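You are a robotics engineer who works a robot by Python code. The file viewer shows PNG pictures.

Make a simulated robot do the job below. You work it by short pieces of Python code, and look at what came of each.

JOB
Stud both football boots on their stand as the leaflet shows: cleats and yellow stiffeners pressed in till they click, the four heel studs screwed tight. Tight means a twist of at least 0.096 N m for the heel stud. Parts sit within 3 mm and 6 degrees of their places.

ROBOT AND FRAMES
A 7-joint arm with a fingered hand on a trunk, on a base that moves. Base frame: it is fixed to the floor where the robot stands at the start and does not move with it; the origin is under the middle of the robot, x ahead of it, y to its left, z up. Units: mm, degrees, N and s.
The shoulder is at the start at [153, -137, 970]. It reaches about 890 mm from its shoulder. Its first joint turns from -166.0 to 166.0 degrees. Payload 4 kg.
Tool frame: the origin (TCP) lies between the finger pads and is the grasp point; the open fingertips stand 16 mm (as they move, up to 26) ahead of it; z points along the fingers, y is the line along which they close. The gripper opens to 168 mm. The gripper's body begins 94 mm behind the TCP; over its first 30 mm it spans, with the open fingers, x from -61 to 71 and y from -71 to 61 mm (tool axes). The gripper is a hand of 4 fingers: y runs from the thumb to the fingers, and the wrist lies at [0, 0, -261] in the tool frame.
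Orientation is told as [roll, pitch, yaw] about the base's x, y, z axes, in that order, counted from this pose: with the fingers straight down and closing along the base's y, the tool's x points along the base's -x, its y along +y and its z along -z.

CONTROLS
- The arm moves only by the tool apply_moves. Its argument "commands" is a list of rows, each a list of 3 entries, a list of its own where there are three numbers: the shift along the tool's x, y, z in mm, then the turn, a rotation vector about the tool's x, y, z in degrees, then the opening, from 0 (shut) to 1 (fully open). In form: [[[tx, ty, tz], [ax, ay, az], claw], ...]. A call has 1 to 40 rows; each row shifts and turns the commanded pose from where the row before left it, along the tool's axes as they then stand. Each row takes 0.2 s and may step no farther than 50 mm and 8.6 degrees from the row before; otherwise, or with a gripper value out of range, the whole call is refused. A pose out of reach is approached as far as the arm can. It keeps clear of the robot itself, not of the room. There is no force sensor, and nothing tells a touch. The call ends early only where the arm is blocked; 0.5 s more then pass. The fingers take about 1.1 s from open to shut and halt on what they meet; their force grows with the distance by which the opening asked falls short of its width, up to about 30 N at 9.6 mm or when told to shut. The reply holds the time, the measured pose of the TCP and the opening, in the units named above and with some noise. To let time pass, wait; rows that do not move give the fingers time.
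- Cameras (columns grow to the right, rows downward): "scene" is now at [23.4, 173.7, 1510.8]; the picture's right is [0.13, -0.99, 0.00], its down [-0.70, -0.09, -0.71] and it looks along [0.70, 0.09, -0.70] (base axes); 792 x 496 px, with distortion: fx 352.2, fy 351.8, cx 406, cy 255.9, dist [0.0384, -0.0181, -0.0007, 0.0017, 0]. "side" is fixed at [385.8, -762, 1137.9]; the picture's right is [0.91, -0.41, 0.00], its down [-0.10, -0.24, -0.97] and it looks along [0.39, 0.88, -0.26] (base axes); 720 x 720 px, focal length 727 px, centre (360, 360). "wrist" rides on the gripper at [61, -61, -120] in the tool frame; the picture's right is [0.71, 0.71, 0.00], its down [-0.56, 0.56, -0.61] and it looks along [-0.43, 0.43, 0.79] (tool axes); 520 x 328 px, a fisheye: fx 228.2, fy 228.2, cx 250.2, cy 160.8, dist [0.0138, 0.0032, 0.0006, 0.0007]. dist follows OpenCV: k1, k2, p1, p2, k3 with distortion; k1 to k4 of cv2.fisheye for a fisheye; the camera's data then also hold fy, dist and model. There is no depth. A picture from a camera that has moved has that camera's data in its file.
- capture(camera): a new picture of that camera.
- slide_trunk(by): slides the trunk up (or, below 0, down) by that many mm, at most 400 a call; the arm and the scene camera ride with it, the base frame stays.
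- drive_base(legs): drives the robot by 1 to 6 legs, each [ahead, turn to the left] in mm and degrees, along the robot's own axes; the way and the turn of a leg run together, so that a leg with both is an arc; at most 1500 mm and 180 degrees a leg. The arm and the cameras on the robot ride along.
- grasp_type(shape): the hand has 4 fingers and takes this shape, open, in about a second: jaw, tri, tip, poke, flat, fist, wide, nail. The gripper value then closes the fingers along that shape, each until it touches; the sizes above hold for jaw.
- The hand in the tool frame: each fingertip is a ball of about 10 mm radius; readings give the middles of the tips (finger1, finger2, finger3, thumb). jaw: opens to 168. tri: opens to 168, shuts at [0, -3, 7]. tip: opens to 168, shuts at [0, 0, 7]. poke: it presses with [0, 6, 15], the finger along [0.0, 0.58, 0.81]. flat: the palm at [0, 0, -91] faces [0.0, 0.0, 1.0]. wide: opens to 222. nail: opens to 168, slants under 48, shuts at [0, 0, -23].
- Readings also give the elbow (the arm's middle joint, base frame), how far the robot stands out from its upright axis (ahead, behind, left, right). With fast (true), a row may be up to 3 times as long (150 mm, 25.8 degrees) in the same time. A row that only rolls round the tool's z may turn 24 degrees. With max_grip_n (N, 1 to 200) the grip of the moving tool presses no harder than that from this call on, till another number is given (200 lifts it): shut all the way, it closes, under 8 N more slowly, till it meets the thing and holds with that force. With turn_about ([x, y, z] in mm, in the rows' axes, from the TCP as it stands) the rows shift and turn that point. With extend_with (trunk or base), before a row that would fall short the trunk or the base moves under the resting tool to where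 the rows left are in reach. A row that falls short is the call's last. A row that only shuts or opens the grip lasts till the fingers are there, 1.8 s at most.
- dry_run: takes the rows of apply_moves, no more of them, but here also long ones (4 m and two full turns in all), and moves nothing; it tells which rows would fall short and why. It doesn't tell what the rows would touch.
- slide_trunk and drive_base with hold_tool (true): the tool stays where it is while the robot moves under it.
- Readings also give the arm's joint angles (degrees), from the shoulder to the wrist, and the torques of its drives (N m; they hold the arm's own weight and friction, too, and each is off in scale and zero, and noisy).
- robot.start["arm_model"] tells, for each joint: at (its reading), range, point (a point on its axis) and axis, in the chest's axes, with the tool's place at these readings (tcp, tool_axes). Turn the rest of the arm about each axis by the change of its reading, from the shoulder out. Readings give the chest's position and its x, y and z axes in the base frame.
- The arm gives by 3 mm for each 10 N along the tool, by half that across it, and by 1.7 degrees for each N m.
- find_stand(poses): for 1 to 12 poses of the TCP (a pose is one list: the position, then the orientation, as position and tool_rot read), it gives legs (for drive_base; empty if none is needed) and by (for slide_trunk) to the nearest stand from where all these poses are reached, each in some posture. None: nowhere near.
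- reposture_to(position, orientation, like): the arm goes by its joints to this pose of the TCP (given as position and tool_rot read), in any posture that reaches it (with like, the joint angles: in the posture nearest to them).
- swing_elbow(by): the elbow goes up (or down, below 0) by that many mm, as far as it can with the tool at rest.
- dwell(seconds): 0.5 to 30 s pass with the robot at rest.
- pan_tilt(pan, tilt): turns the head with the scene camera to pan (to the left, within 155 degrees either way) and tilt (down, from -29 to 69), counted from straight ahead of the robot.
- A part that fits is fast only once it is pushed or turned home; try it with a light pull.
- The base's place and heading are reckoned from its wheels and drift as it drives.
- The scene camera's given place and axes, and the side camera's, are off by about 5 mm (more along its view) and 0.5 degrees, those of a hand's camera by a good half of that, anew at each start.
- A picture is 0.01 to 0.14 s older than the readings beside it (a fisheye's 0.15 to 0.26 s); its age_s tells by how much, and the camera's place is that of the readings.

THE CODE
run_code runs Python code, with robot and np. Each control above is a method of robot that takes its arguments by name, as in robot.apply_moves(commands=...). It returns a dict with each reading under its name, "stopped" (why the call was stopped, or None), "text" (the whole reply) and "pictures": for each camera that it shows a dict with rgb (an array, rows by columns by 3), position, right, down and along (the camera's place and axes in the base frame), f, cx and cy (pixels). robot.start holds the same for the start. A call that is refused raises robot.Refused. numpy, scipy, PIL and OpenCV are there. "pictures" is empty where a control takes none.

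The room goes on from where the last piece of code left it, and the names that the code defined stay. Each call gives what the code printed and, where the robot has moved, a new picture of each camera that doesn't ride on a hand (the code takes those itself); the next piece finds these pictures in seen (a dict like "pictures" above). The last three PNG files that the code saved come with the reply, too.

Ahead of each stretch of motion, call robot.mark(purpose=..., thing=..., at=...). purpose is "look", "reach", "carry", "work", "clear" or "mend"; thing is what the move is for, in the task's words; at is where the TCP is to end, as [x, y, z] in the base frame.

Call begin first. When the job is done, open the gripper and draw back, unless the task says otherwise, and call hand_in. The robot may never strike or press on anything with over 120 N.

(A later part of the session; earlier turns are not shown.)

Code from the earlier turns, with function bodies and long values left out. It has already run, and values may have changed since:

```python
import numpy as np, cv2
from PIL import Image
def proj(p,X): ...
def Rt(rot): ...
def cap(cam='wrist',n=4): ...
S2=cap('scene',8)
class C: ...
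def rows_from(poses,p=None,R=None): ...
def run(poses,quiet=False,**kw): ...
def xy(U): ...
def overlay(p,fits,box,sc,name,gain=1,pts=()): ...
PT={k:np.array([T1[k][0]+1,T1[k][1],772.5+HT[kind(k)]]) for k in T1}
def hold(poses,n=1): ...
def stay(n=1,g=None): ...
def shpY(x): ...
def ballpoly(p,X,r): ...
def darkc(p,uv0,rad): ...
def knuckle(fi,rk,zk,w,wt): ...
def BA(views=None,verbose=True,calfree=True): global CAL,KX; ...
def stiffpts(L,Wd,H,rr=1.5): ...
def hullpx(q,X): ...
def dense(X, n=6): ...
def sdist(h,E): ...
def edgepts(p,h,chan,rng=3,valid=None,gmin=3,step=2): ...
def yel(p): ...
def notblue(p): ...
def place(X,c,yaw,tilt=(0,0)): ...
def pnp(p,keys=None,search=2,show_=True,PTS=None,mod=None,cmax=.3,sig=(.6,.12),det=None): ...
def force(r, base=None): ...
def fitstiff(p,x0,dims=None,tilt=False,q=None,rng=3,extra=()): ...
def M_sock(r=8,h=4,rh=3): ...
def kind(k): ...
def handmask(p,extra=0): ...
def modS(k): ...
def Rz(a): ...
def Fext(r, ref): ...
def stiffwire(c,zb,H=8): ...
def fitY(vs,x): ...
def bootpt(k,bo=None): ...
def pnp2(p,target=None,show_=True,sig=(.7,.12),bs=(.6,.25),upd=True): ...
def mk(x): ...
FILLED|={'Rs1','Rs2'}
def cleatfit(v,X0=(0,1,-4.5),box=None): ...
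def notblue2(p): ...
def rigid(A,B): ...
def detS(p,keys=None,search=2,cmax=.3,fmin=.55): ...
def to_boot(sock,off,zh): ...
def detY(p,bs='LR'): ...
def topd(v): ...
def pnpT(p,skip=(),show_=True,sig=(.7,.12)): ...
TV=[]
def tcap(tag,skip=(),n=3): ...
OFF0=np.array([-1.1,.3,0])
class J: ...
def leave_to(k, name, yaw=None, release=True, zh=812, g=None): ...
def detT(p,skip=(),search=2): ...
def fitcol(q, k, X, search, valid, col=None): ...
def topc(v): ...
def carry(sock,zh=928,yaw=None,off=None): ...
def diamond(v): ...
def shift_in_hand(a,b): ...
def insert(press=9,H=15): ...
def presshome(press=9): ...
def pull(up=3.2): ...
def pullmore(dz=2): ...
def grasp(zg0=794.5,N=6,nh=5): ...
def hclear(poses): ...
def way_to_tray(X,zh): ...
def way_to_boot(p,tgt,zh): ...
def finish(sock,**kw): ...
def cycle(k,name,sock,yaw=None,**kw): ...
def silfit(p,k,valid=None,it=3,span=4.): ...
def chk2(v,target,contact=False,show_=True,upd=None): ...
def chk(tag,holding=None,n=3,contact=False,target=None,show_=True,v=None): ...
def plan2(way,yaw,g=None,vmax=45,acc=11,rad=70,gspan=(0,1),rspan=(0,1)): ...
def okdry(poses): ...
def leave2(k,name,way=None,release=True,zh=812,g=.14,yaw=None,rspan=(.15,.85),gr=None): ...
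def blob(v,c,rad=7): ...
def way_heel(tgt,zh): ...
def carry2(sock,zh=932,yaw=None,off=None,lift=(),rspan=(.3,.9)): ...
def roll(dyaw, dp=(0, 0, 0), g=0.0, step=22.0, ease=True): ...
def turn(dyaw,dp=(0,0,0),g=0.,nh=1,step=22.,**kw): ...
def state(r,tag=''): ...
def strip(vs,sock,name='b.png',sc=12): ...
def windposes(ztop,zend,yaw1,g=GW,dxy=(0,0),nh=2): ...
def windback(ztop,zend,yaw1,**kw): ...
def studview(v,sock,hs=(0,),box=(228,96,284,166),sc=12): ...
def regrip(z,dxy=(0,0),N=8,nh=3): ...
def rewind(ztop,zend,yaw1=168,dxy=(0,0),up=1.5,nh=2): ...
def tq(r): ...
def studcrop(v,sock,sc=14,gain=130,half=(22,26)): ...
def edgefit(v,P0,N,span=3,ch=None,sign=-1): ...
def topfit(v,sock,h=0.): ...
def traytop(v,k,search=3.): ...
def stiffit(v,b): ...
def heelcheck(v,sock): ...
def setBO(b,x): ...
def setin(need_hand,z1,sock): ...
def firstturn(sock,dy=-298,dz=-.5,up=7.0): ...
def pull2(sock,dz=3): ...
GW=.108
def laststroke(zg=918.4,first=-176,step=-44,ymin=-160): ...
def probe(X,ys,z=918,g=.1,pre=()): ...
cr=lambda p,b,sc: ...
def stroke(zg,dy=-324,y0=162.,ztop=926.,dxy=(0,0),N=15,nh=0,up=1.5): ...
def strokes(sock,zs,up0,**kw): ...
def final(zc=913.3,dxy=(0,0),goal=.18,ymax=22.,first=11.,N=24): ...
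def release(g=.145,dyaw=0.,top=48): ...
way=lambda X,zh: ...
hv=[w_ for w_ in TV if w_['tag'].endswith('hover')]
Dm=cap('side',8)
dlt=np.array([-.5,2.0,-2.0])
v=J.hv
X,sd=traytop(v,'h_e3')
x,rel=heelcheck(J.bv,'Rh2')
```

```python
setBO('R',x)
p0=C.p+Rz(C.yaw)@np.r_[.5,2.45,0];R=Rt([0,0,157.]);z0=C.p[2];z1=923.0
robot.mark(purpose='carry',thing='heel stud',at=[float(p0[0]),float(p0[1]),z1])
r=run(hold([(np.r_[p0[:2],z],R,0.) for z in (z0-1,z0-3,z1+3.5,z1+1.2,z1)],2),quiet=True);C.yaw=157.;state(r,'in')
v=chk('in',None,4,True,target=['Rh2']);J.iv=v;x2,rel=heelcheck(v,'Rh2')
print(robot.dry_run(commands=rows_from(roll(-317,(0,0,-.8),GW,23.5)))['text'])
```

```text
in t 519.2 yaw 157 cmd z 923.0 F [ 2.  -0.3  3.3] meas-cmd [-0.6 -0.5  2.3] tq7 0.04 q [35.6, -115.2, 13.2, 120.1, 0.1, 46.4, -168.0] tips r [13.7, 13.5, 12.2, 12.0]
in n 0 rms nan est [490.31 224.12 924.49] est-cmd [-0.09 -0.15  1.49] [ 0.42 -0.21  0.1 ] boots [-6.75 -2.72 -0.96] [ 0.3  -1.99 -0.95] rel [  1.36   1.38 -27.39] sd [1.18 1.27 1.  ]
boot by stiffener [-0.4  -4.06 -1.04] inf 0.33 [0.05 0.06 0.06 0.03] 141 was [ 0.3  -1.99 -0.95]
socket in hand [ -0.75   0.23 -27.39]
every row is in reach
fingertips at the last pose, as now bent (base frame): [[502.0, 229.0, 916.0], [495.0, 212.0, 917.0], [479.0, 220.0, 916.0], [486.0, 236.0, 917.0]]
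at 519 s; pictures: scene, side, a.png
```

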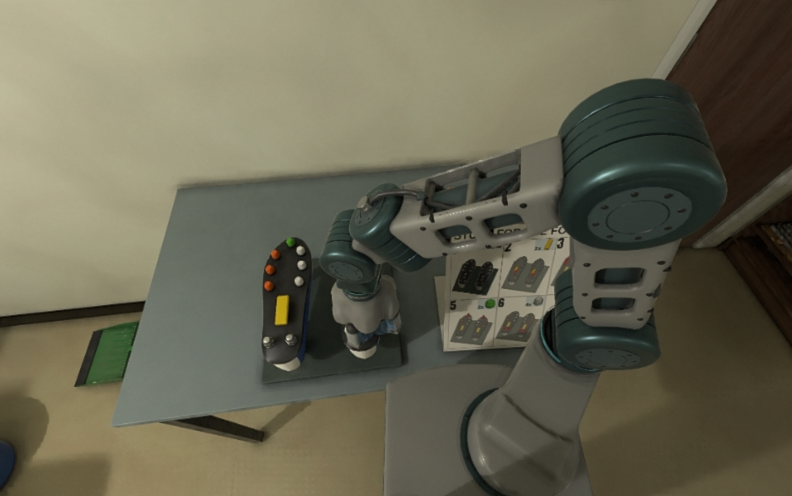

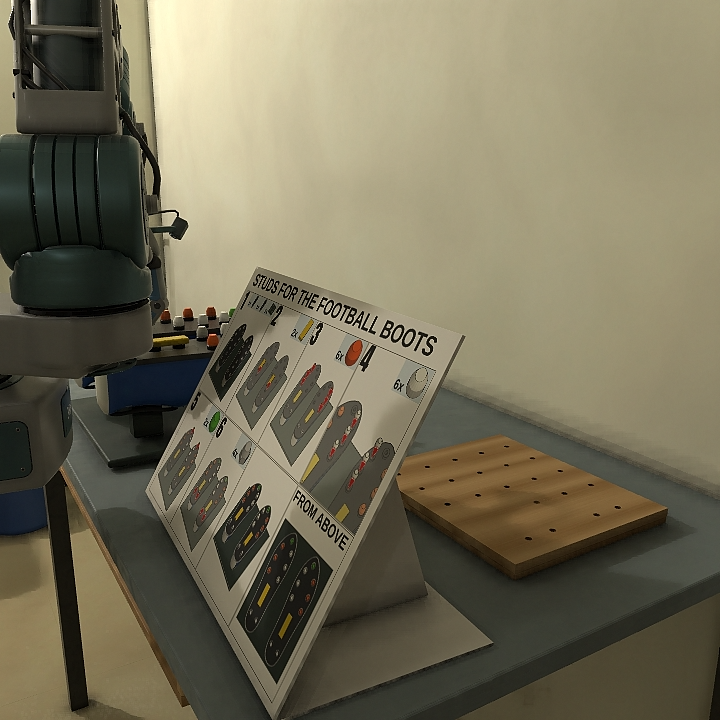

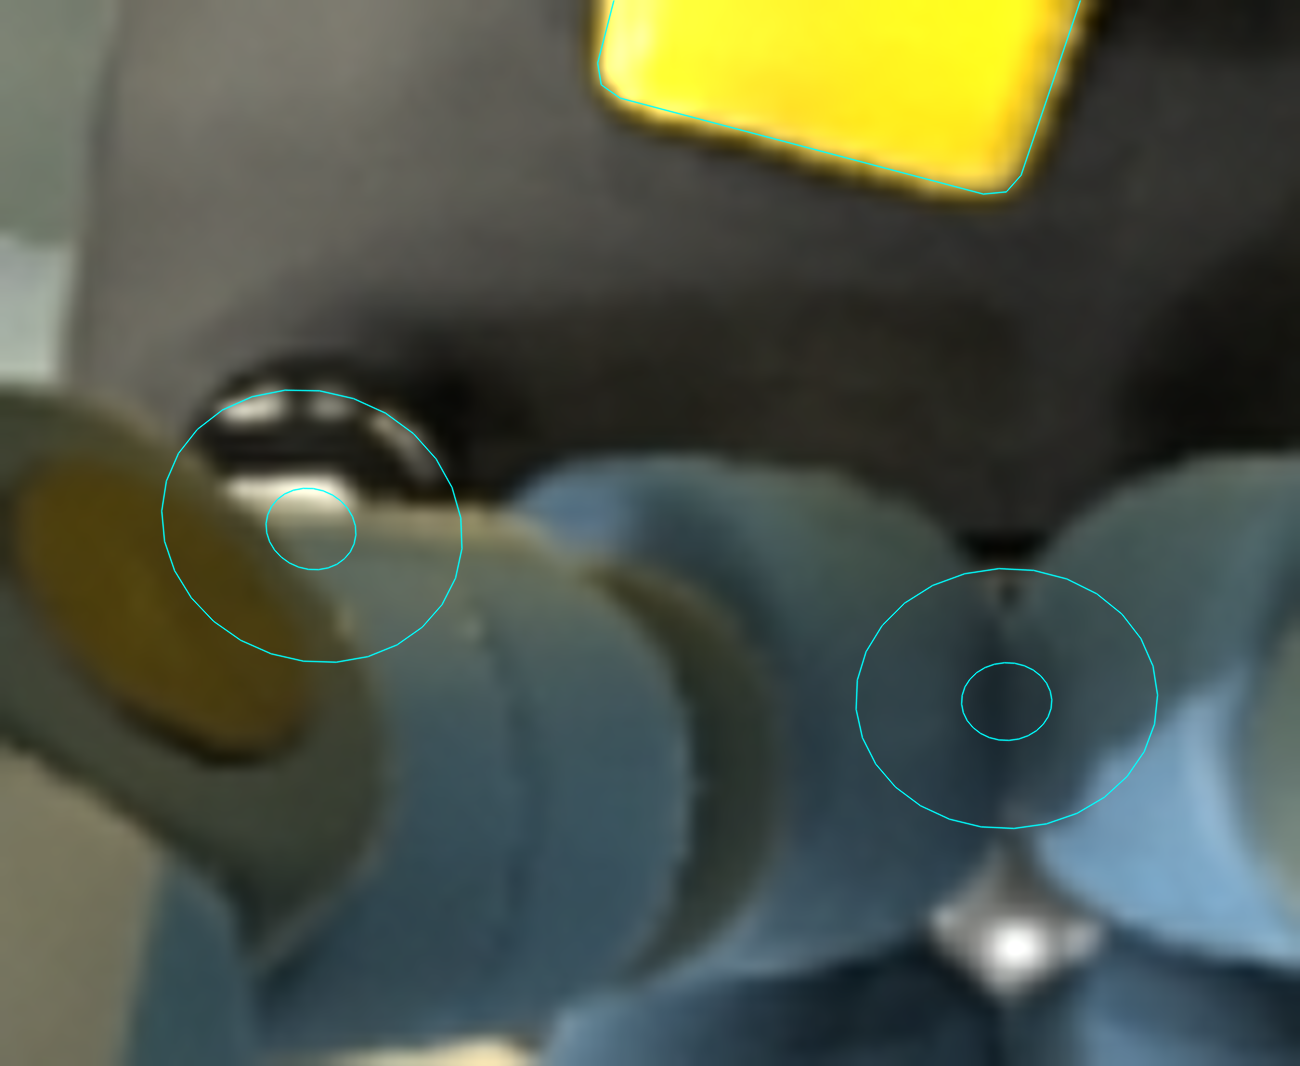

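```python
setBO('R',(-.1,-3.2,-1.0));setBO('L',(-7.0,-4.0,-.96))
firstturn('Rh2',dy=-317,dz=-1.1)
```

```text
turn t 523.1 yaw -160 cmd z 921.9 F [ 0.5 -0.7  3.3] meas-cmd [-0.7  0.1  0.7] tq7 0.04 q [39.5, -118.1, 14.9, 117.1, -0.1, 48.0, 148.4] tips r [12.3, 13.3, 11.9, 12.0]
turn n 2 rms 0.06 est [490.35 224.48 922.54] est-cmd [-0.05  0.21  0.64] [0.07 0.04 0.01] boots [-7.   -4.   -0.96] [-0.22 -3.3  -1.03] rel [  0.76  -0.12 -25.44] sd [0.3  0.49 0.65]
pull t 524.4 yaw -160 cmd z 927.0 F [ 0.1 -0.2 -3.3] meas-cmd [-0.7  1.7 -0.8] tq7 0.05 q [39.4, -118.0, 14.5, 116.9, -0.1, 48.5, 148.1] tips r [12.3, 13.3, 11.9, 12.0]
pull n 3 rms 0.12 est [490.11 225.02 925.49] est-cmd [-0.29  0.74 -1.5 ] [0.03 0.13 0.2 ] boots [-7.   -4.   -0.96] [-0.3  -3.06 -0.96] rel [  0.96  -0.57 -28.39] sd [0.31 0.46 0.62]
{'RY': [-0.8, -0.6], 'Ro1': [-1.8, -0.7]}
at 524 s; pictures: scene, side, b.png, a.png
```

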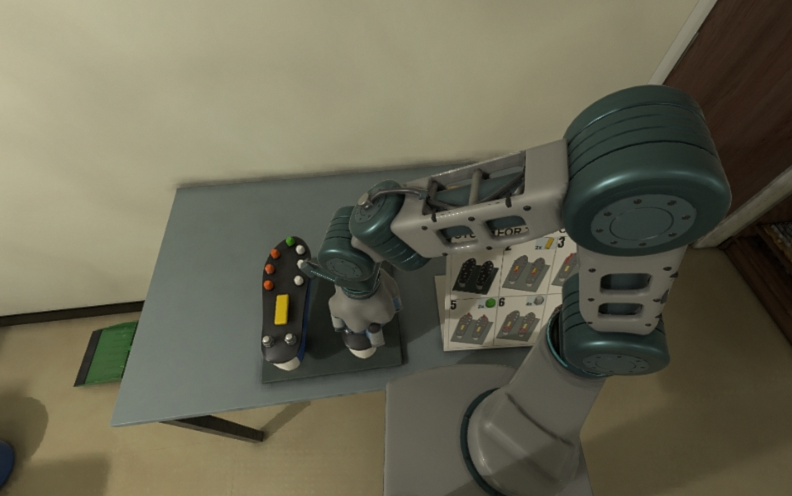

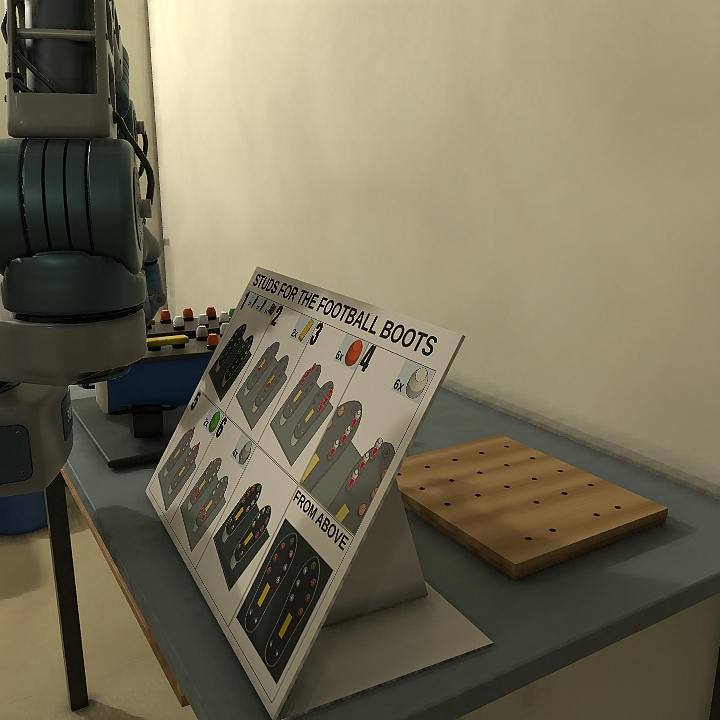

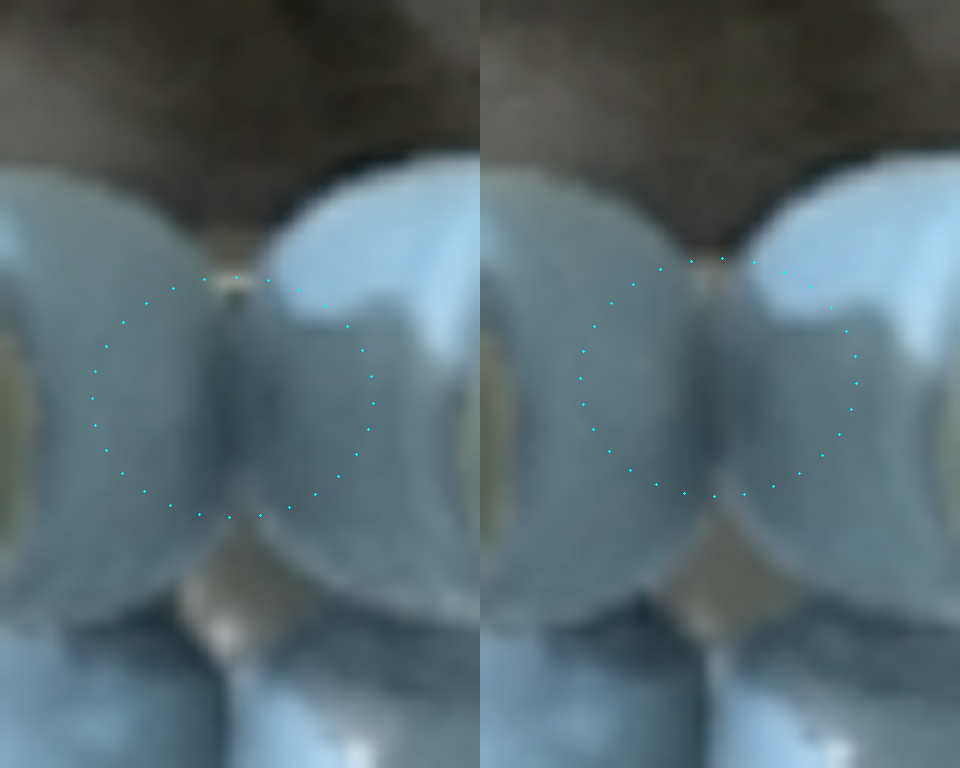

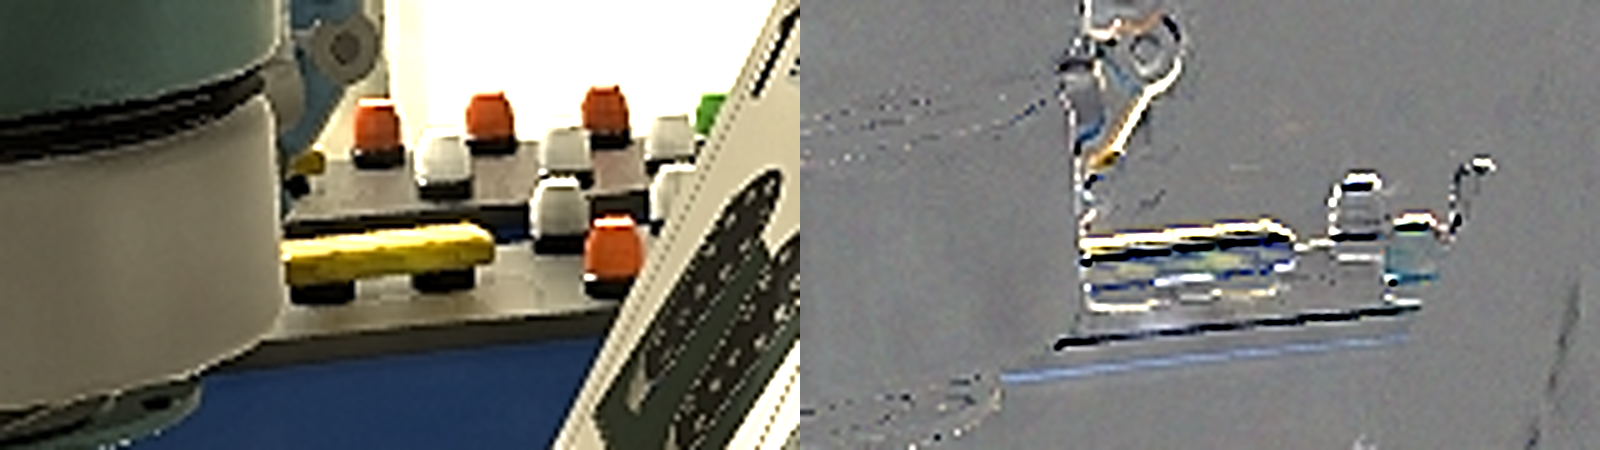

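```python
FILLED.add('Rh2')
r=strokes('Rh2',(921.6,920.9,920.2),-3.2,dy=-317,y0=157.,ztop=928.)
```

```text
stroke 634 t 533.0 yaw -160 cmd z 920.9 F [ 0.2 -0.5  2.4] meas-cmd [-0.1  0.6  2.1] tq7 0.03 q [39.1, -117.8, 15.1, 117.3, -0.2, 47.7, 148.4] tips r [13.8, 13.3, 14.6, 13.7]
turn n 2 rms 0.12 est [490.29 224.62 921.73] est-cmd [-0.11  0.35  0.84] [-0.    0.18  0.1 ] boots [-7.   -4.   -0.96] [-0.34 -3.25 -1.01] rel [  0.7   -0.26 -24.63] sd [0.31 0.5  0.67]
socket in hand [ -0.57   0.49 -24.63]
stroke 951 t 541.6 yaw -160 cmd z 920.2 F [ 0.4 -0.9  6.2] meas-cmd [-0.   0.3  2. ] tq7 0.03 q [36.6, -115.9, 14.0, 119.2, -0.1, 46.8, 149.0] tips r [13.5, 13.3, 14.6, 12.9]
turn n 2 rms 0.14 est [490.68 224.92 920.66] est-cmd [0.27 0.65 0.47] [0.13 0.11 0.  ] boots [-7.   -4.   -0.96] [-0.32 -3.37 -1.05] rel [  0.32  -0.6  -23.56] sd [0.32 0.51 0.7 ]
socket in hand [ -0.1    0.68 -23.56]
stroke 1268 t 549.7 yaw -160 cmd z 919.5 F [-0.3 -2.6  8.3] meas-cmd [0.4 1.1 0.6] tq7 0.03 q [38.4, -117.1, 15.1, 117.9, -0.2, 47.1, 148.4] tips r [14.4, 14.1, 14.6, 14.0]
turn n 2 rms 0.27 est [490.68 225.24 919.7 ] est-cmd [0.28 0.96 0.21] [-0.04  0.24  0.27] boots [-7.   -4.   -0.96] [-0.28 -3.44 -1.29] rel [  0.21  -0.49 -22.6 ] sd [0.31 0.57 0.67]
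socket in hand [ -0.03   0.53 -22.6 ]
at 550 s; pictures: scene, side, b.png
```

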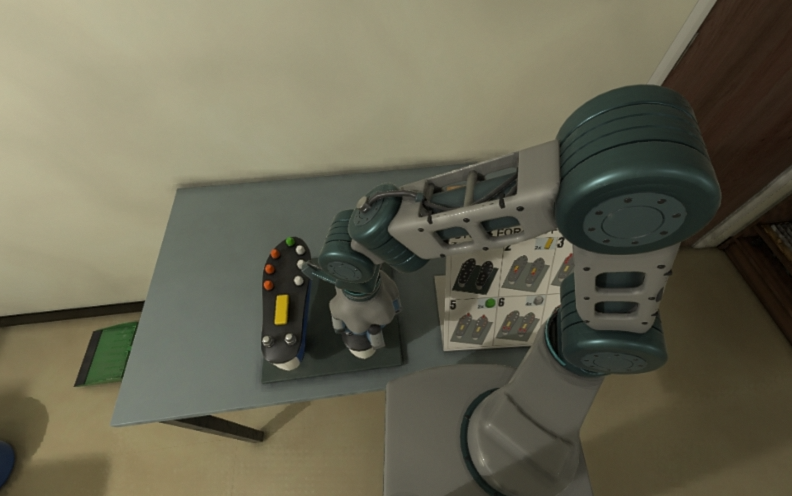

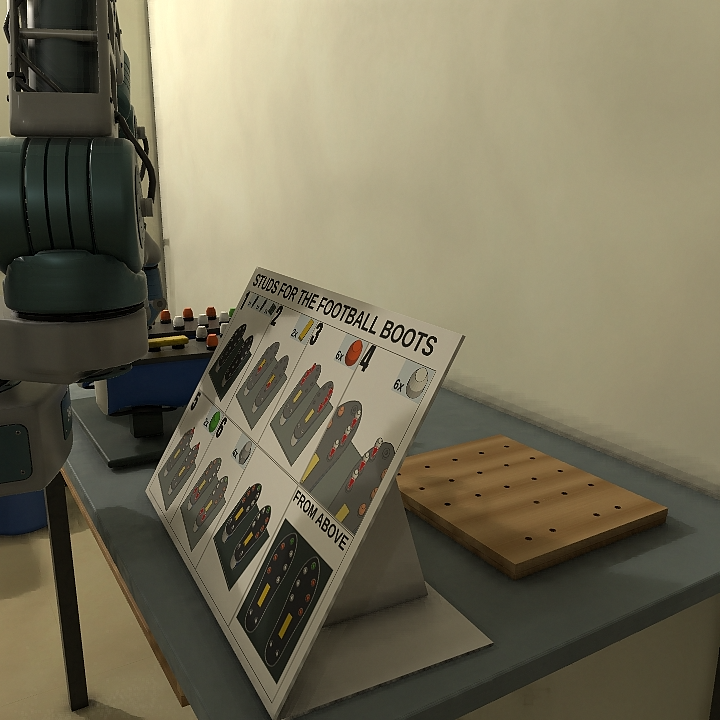

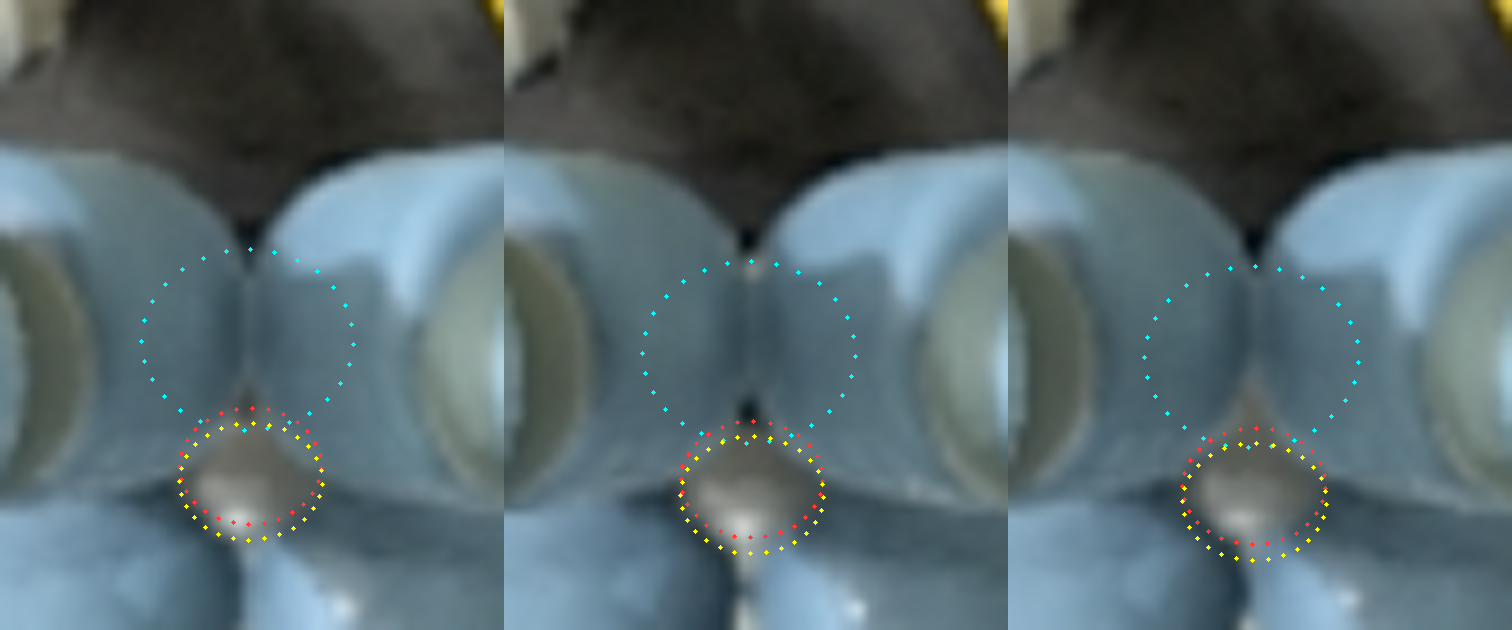

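```python
r=stroke(919.6,dy=-183,y0=157.,ztop=927.5,N=20,dxy=(-.5,-.3))
if tq(r)<.1:
    r=turn(-90,(0,0,-.1),nh=0);J.turned+=90;state(r,'  %d'%J.turned)
r=run(stay(1,0.),quiet=True);state(r,'rest')
```

```text
stroke 1451 t 556.7 yaw -26 cmd z 919.2 F [ 0.9 -1.2 11. ] meas-cmd [0.5 1.6 1. ] tq7 0.13 q [27.3, -108.3, 9.6, 125.6, -0.2, 44.5, 16.8] tips r [14.4, 13.0, 14.6, 14.6]
  1541 t 558.3 yaw -116 cmd z 919.1 F [ 1.1 -1.5  9.1] meas-cmd [-0.7  0.3  0.3] tq7 0.1 q [31.8, -112.2, 11.7, 122.6, 0.3, 45.5, 106.0] tips r [14.4, 13.7, 14.6, 13.9]
rest t 559.0 yaw -116 cmd z 919.1 F [ 1.1 -1.6  9.3] meas-cmd [-0.7  0.2  0.4] tq7 0.09 q [31.8, -112.3, 11.7, 122.7, 0.3, 45.5, 106.0] tips r [14.4, 13.7, 14.6, 13.9]
at 559 s; pictures: scene, side
```

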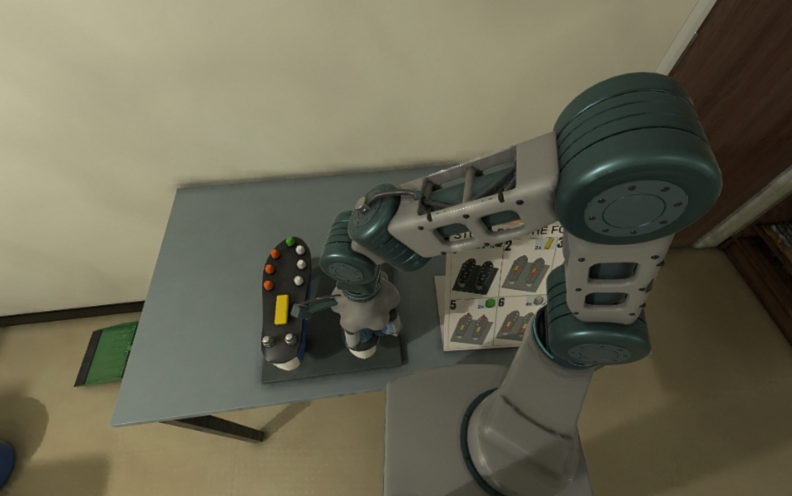

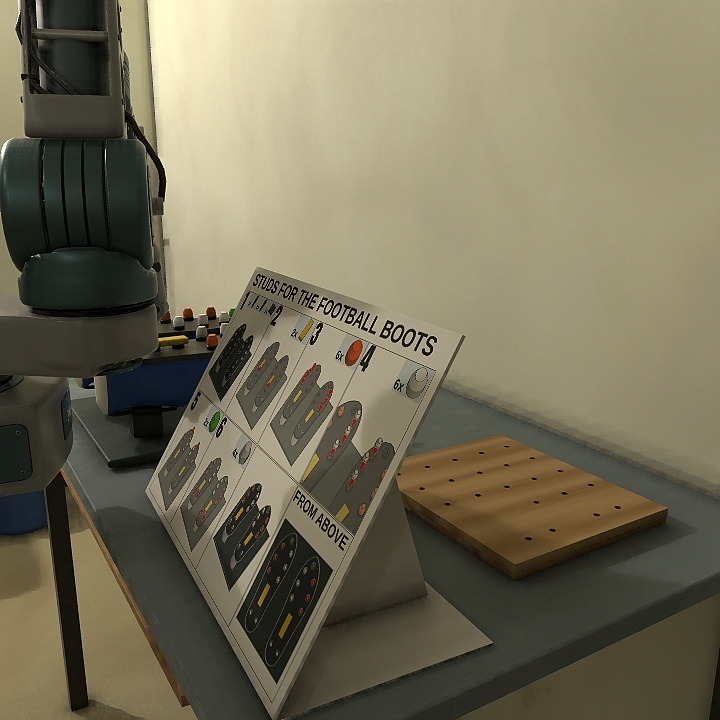

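```python
r=final(zc=915.0,ymax=22.,dxy=(0,0),goal=.18)
v=chk('turn',None,4,True,target=['Rh2']);print('socket in hand',Rz(-C.yaw)@v['rel']);Image.fromarray(studview(v,'Rh2',(0,2))).save('b.png');overlay(v,v['obs'].values(),(0,0,520,260),3,'a.png',gain=1.3)
```

```text
down t 560.7 yaw -116 cmd z 915.0 F [ 0.1 -0.1  1.6] meas-cmd [ 0.2 -0.1 -1.4] tq7 0.05 q [31.7, -112.2, 12.6, 123.0, 0.2, 44.3, 105.9] tips r [19.5, 21.8, 21.0, 20.8]
twist t 562.1 yaw -127 cmd z 915.0 F [ 0.8  0.8 -0.9] meas-cmd [-0.7 -0.2 -2. ] tq7 0.13 q [35.5, -115.2, 14.4, 120.4, 0.3, 45.2, 116.1] tips r [15.4, 15.6, 15.0, 15.9]
twist t 562.7 yaw -132 cmd z 915.0 F [-0.4 -0.1  0.5] meas-cmd [-0.6  0.  -2.2] tq7 0.17 q [35.8, -115.4, 14.6, 120.2, 0.2, 45.3, 121.1] tips r [15.7, 15.6, 15.0, 16.0]
twist t 563.2 yaw -138 cmd z 915.0 F [ 2.1 -0.1 -1.9] meas-cmd [-0.8 -0.1 -2.2] tq7 0.25 q [36.3, -115.9, 14.6, 120.1, 0.2, 45.2, 126.8] tips r [15.7, 15.6, 15.0, 16.0]
rest t 563.7 yaw -138 cmd z 915.0 F [ 2.1  0.1 -2. ] meas-cmd [-0.8 -0.1 -2.1] tq7 0.22 q [36.3, -115.9, 14.6, 120.1, 0.3, 45.2, 126.8] tips r [15.7, 15.6, 15.0, 16.0]
force against the open hand [ 1.95  0.16 -3.6 ]
turn n 4 rms 0.11 est [490.68 223.98 912.36] est-cmd [ 0.77  0.01 -2.64] [ 0.04 -0.09  0.31] boots [-7.   -4.   -0.96] [-0.47 -3.3  -1.05] rel [  0.17   0.42 -15.26] sd [0.37 0.39 0.52]
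socket in hand [ -0.4   -0.2  -15.26]
at 564 s; pictures: scene, side, b.png, a.png
```

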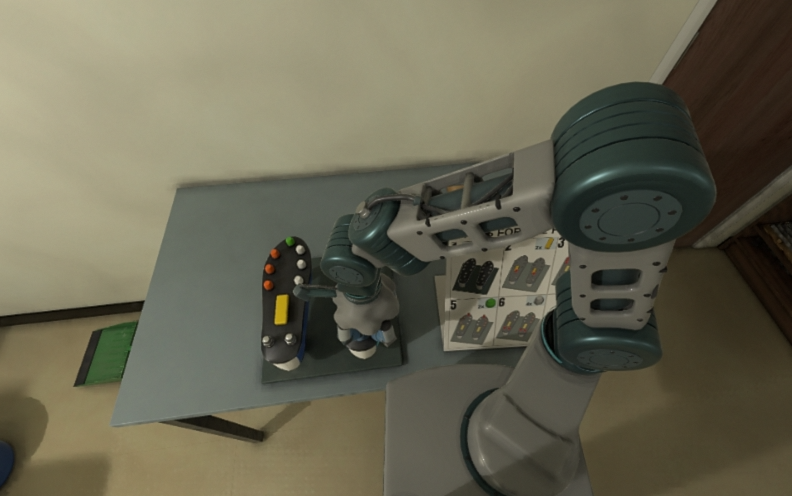

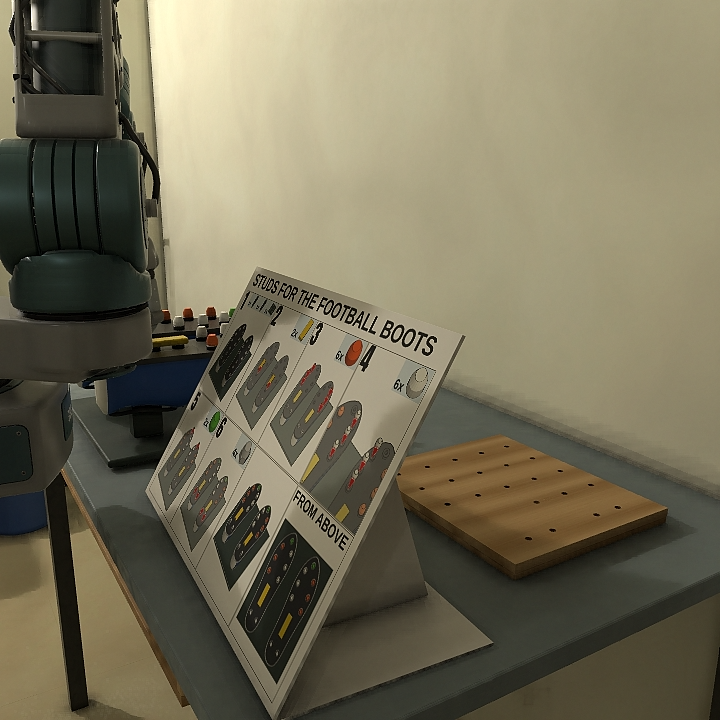

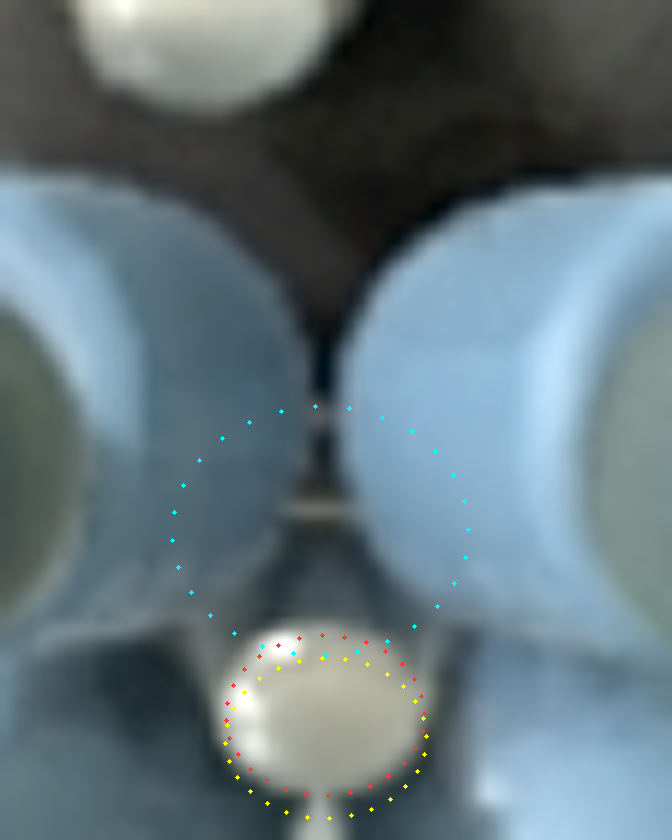

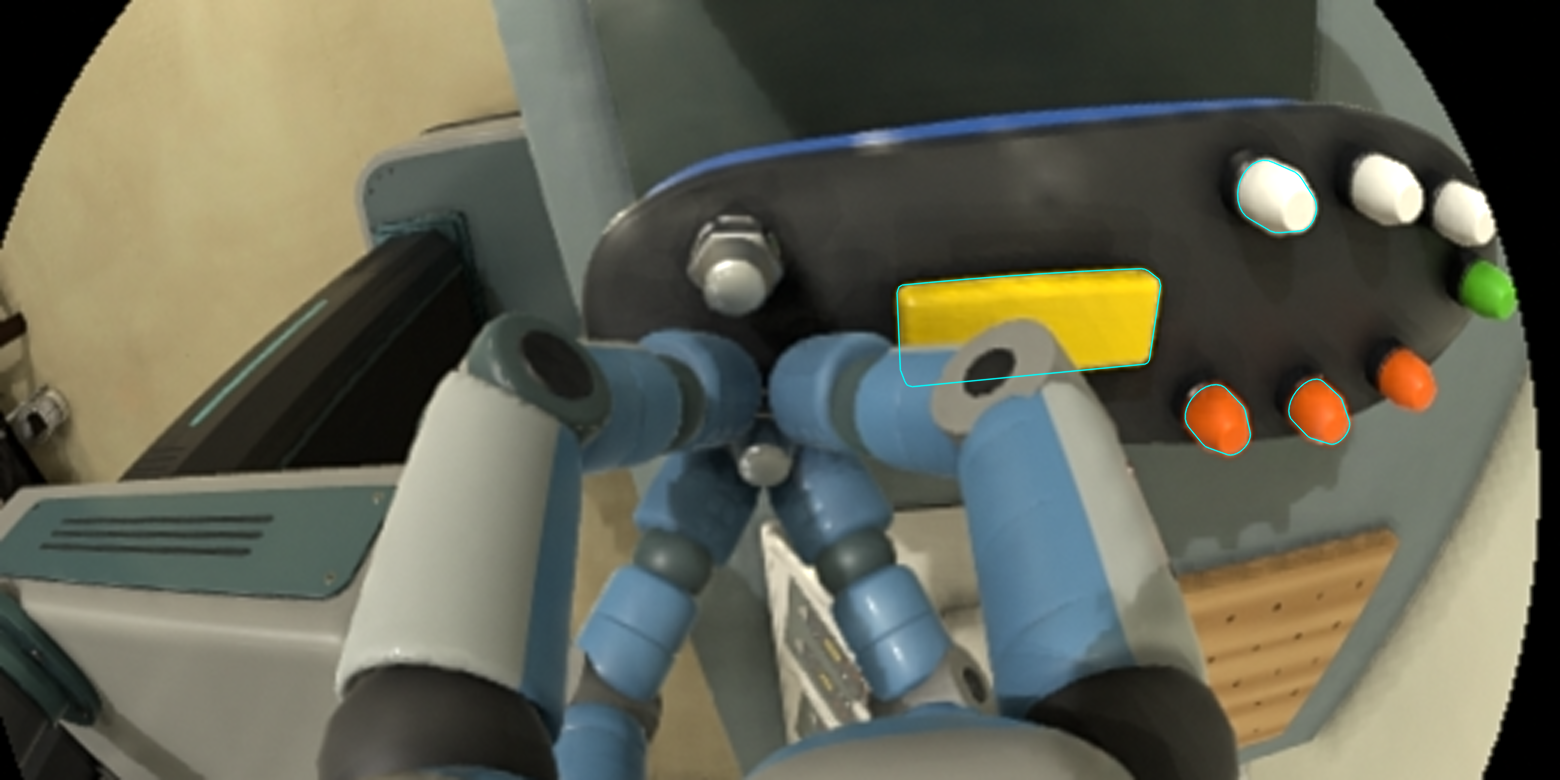

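```python
r=run(stay(2,.14),quiet=True)
print(r['fingertips'], r['position'])
r=release(g=.14,dyaw=8,top=48)
print(r['text'])
S3=cap('scene',8);D3=cap('side',8)
from PIL import Image
print(S2['position'],S3['position'],S2['along'],S3['along'])
Image.fromarray(cv2.resize(S3['rgb'],None,fx=2,fy=2,interpolation=cv2.INTER_CUBIC)).save('a.png')
Image.fromarray(cv2.resize(S2['rgb'],None,fx=2,fy=2,interpolation=cv2.INTER_CUBIC)).save('b.png')
```

```text
[[19.1, -0.2, 6.0], [0.1, 18.3, 6.1], [-18.2, 0.0, 6.1], [0.7, -19.3, 6.5]] [488.9, 224.8, 914.4]
time_s: 566.4
position: [490.3, 224.4, 961.5]
tool_rot: [0.1, 0.1, -130.2]
finger_gap: 23.2
shape: jaw
fingertips: [[21.7, -0.6, 7.6], [0.1, 21.2, 7.5], [-20.5, -0.3, 6.6], [-0.3, -21.6, 5.9]]
joint angles: [34.5, -114.4, 7.9, 117.8, 0.2, 54.2, 119.6]
joint torques: [-0.79, -0.37, -10.17, -5.33, -0.03, 0.01, 0.07]
elbow: [442.7, -25.0, 1362.3]
joints allow a turn about the tool's z of: [50.0, -290.0]
trunk travel left (down, up): [-590.0, 0.0]
robot x, y, heading: [234.7, 2.3, -0.3]
stands out: [316.0, 255.0, 342.0, 267.0]
chest position: [233.8, -0.4, 1105.0]
chest axes: [[1.0, -0.0061, 0.0], [0.0061, 1.0, -0.0001], [0.0, 0.0001, 1.0]]
head pan, tilt: [0.1, 58.0]
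[ 281.9  161.7 1548.2] [ 245.8  162.  1548.7] [ 0.53 -0.   -0.85] [ 0.53 -0.   -0.85]
at 566 s; pictures: scene, side, a.png, b.png
```

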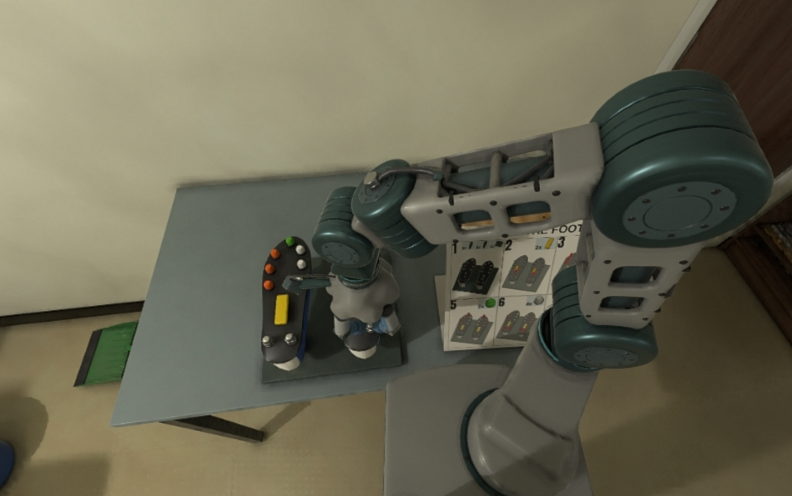

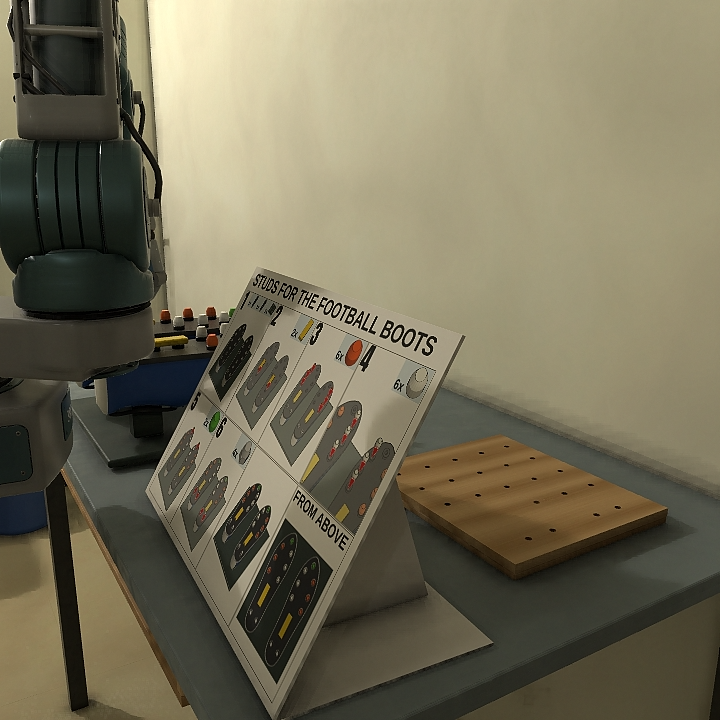

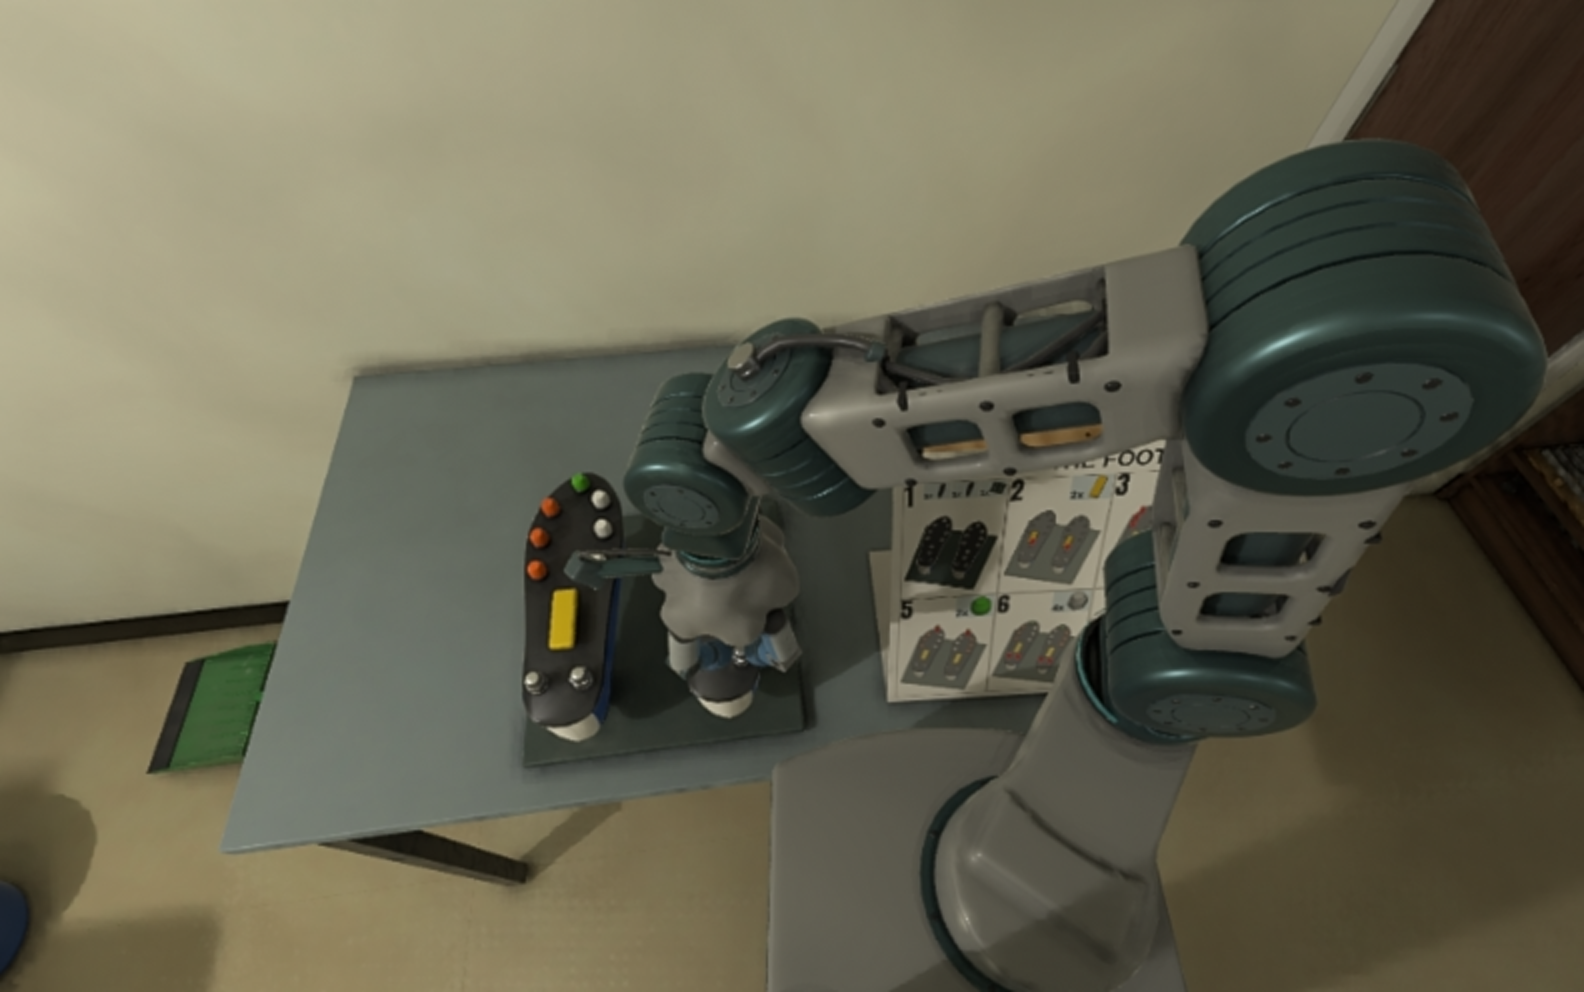

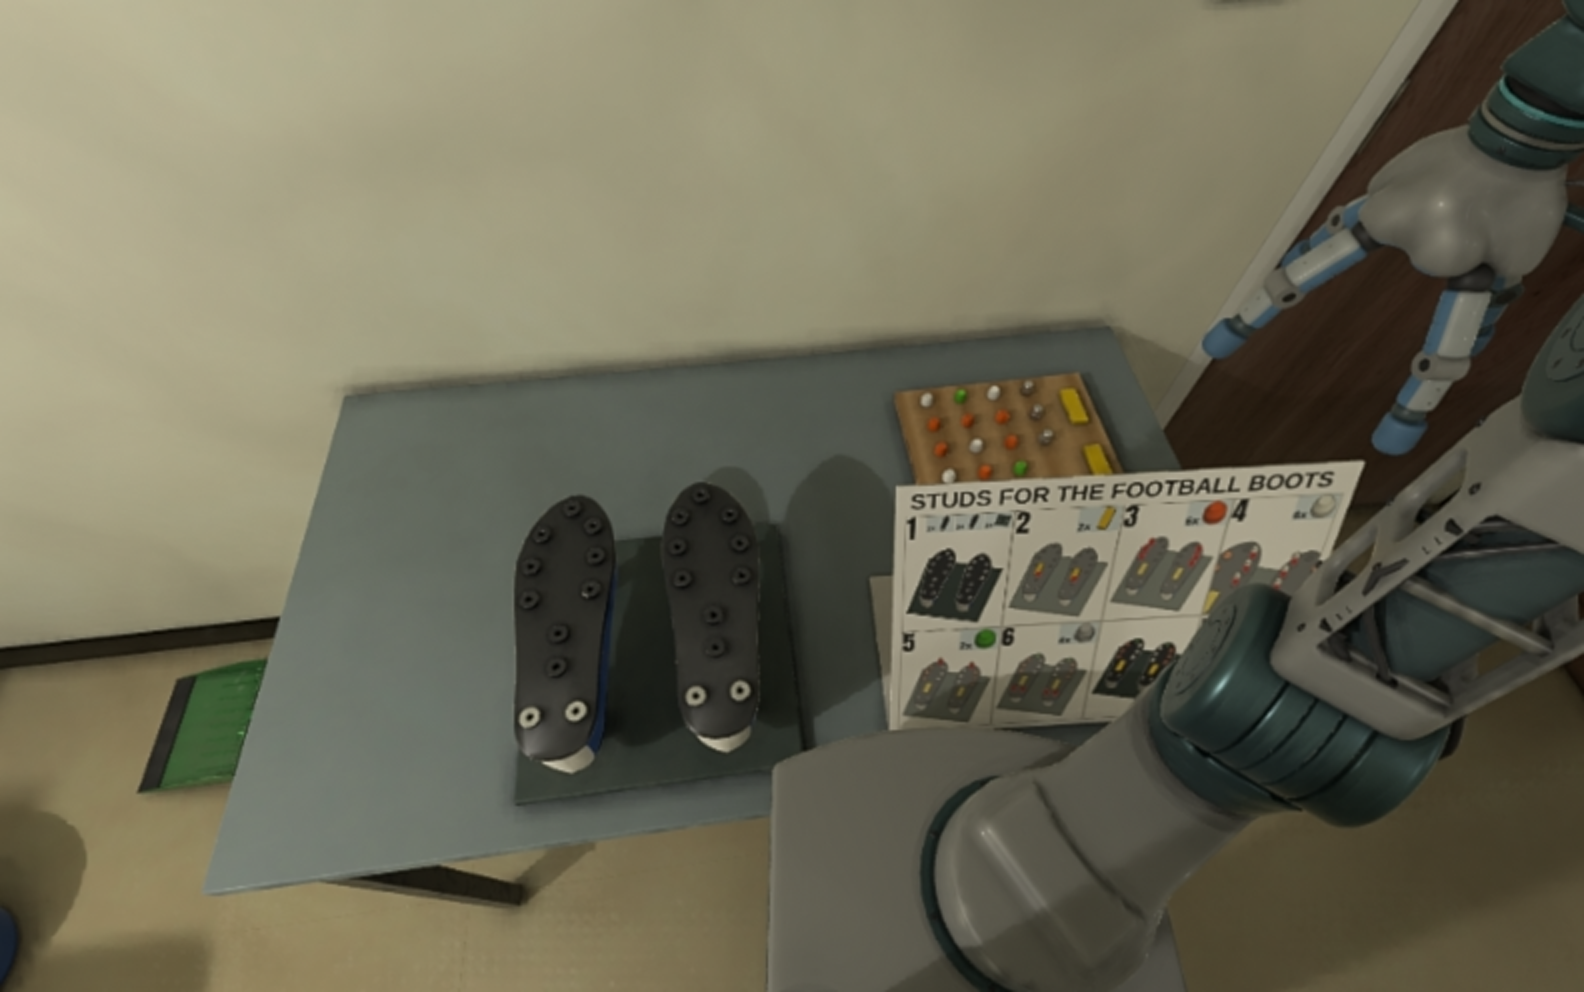

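```python
print([k for k in S2.keys()])
def rect(p,z,x0,x1,y0,y1,res=.5,d=(0,0,0)):
    xs=np.arange(x1,x0,-res);ys=np.arange(y1,y0,-res);X,Y=np.meshgrid(xs,ys,indexing='ij')
    P=np.stack([X.ravel(),Y.ravel(),np.full(X.size,z)],1).astype(float)
    c=np.array([234,0,0.]);P=(P-c)@Rz(d[2]).T+c+[d[0],d[1],0]
    U=proj(p,P).reshape(*X.shape,2).astype(np.float32)
    return cv2.remap(p['rgbf'].astype(np.float32),U[...,0],U[...,1],cv2.INTER_CUBIC)
g8=lambda im,m=130:np.clip((np.clip(im,0,None)/m)**.7*255,0,255).astype(np.uint8)
a=rect(S2,790,400,1100,50,750,1);b=rect(S3,790,400,1100,50,750,1)
Image.fromarray(np.hstack([g8(a,170),g8(b,170)])).save('a.png')
a=rect(S2,893,400,760,170,500,.4);b=rect(S3,893,400,760,170,500,.4)
Image.fromarray(np.hstack([g8(a),g8(b)])).save('b.png')
```

```text
['position', 'right', 'down', 'along', 'f', 'cx', 'cy', 'fy', 'dist', 'model', 'age_s', 'rgb', 'rgbf', 'spread', 'reply', 'tag', 'sig', 'obs', 'cam']
at 566 s; pictures: a.png, b.png
```

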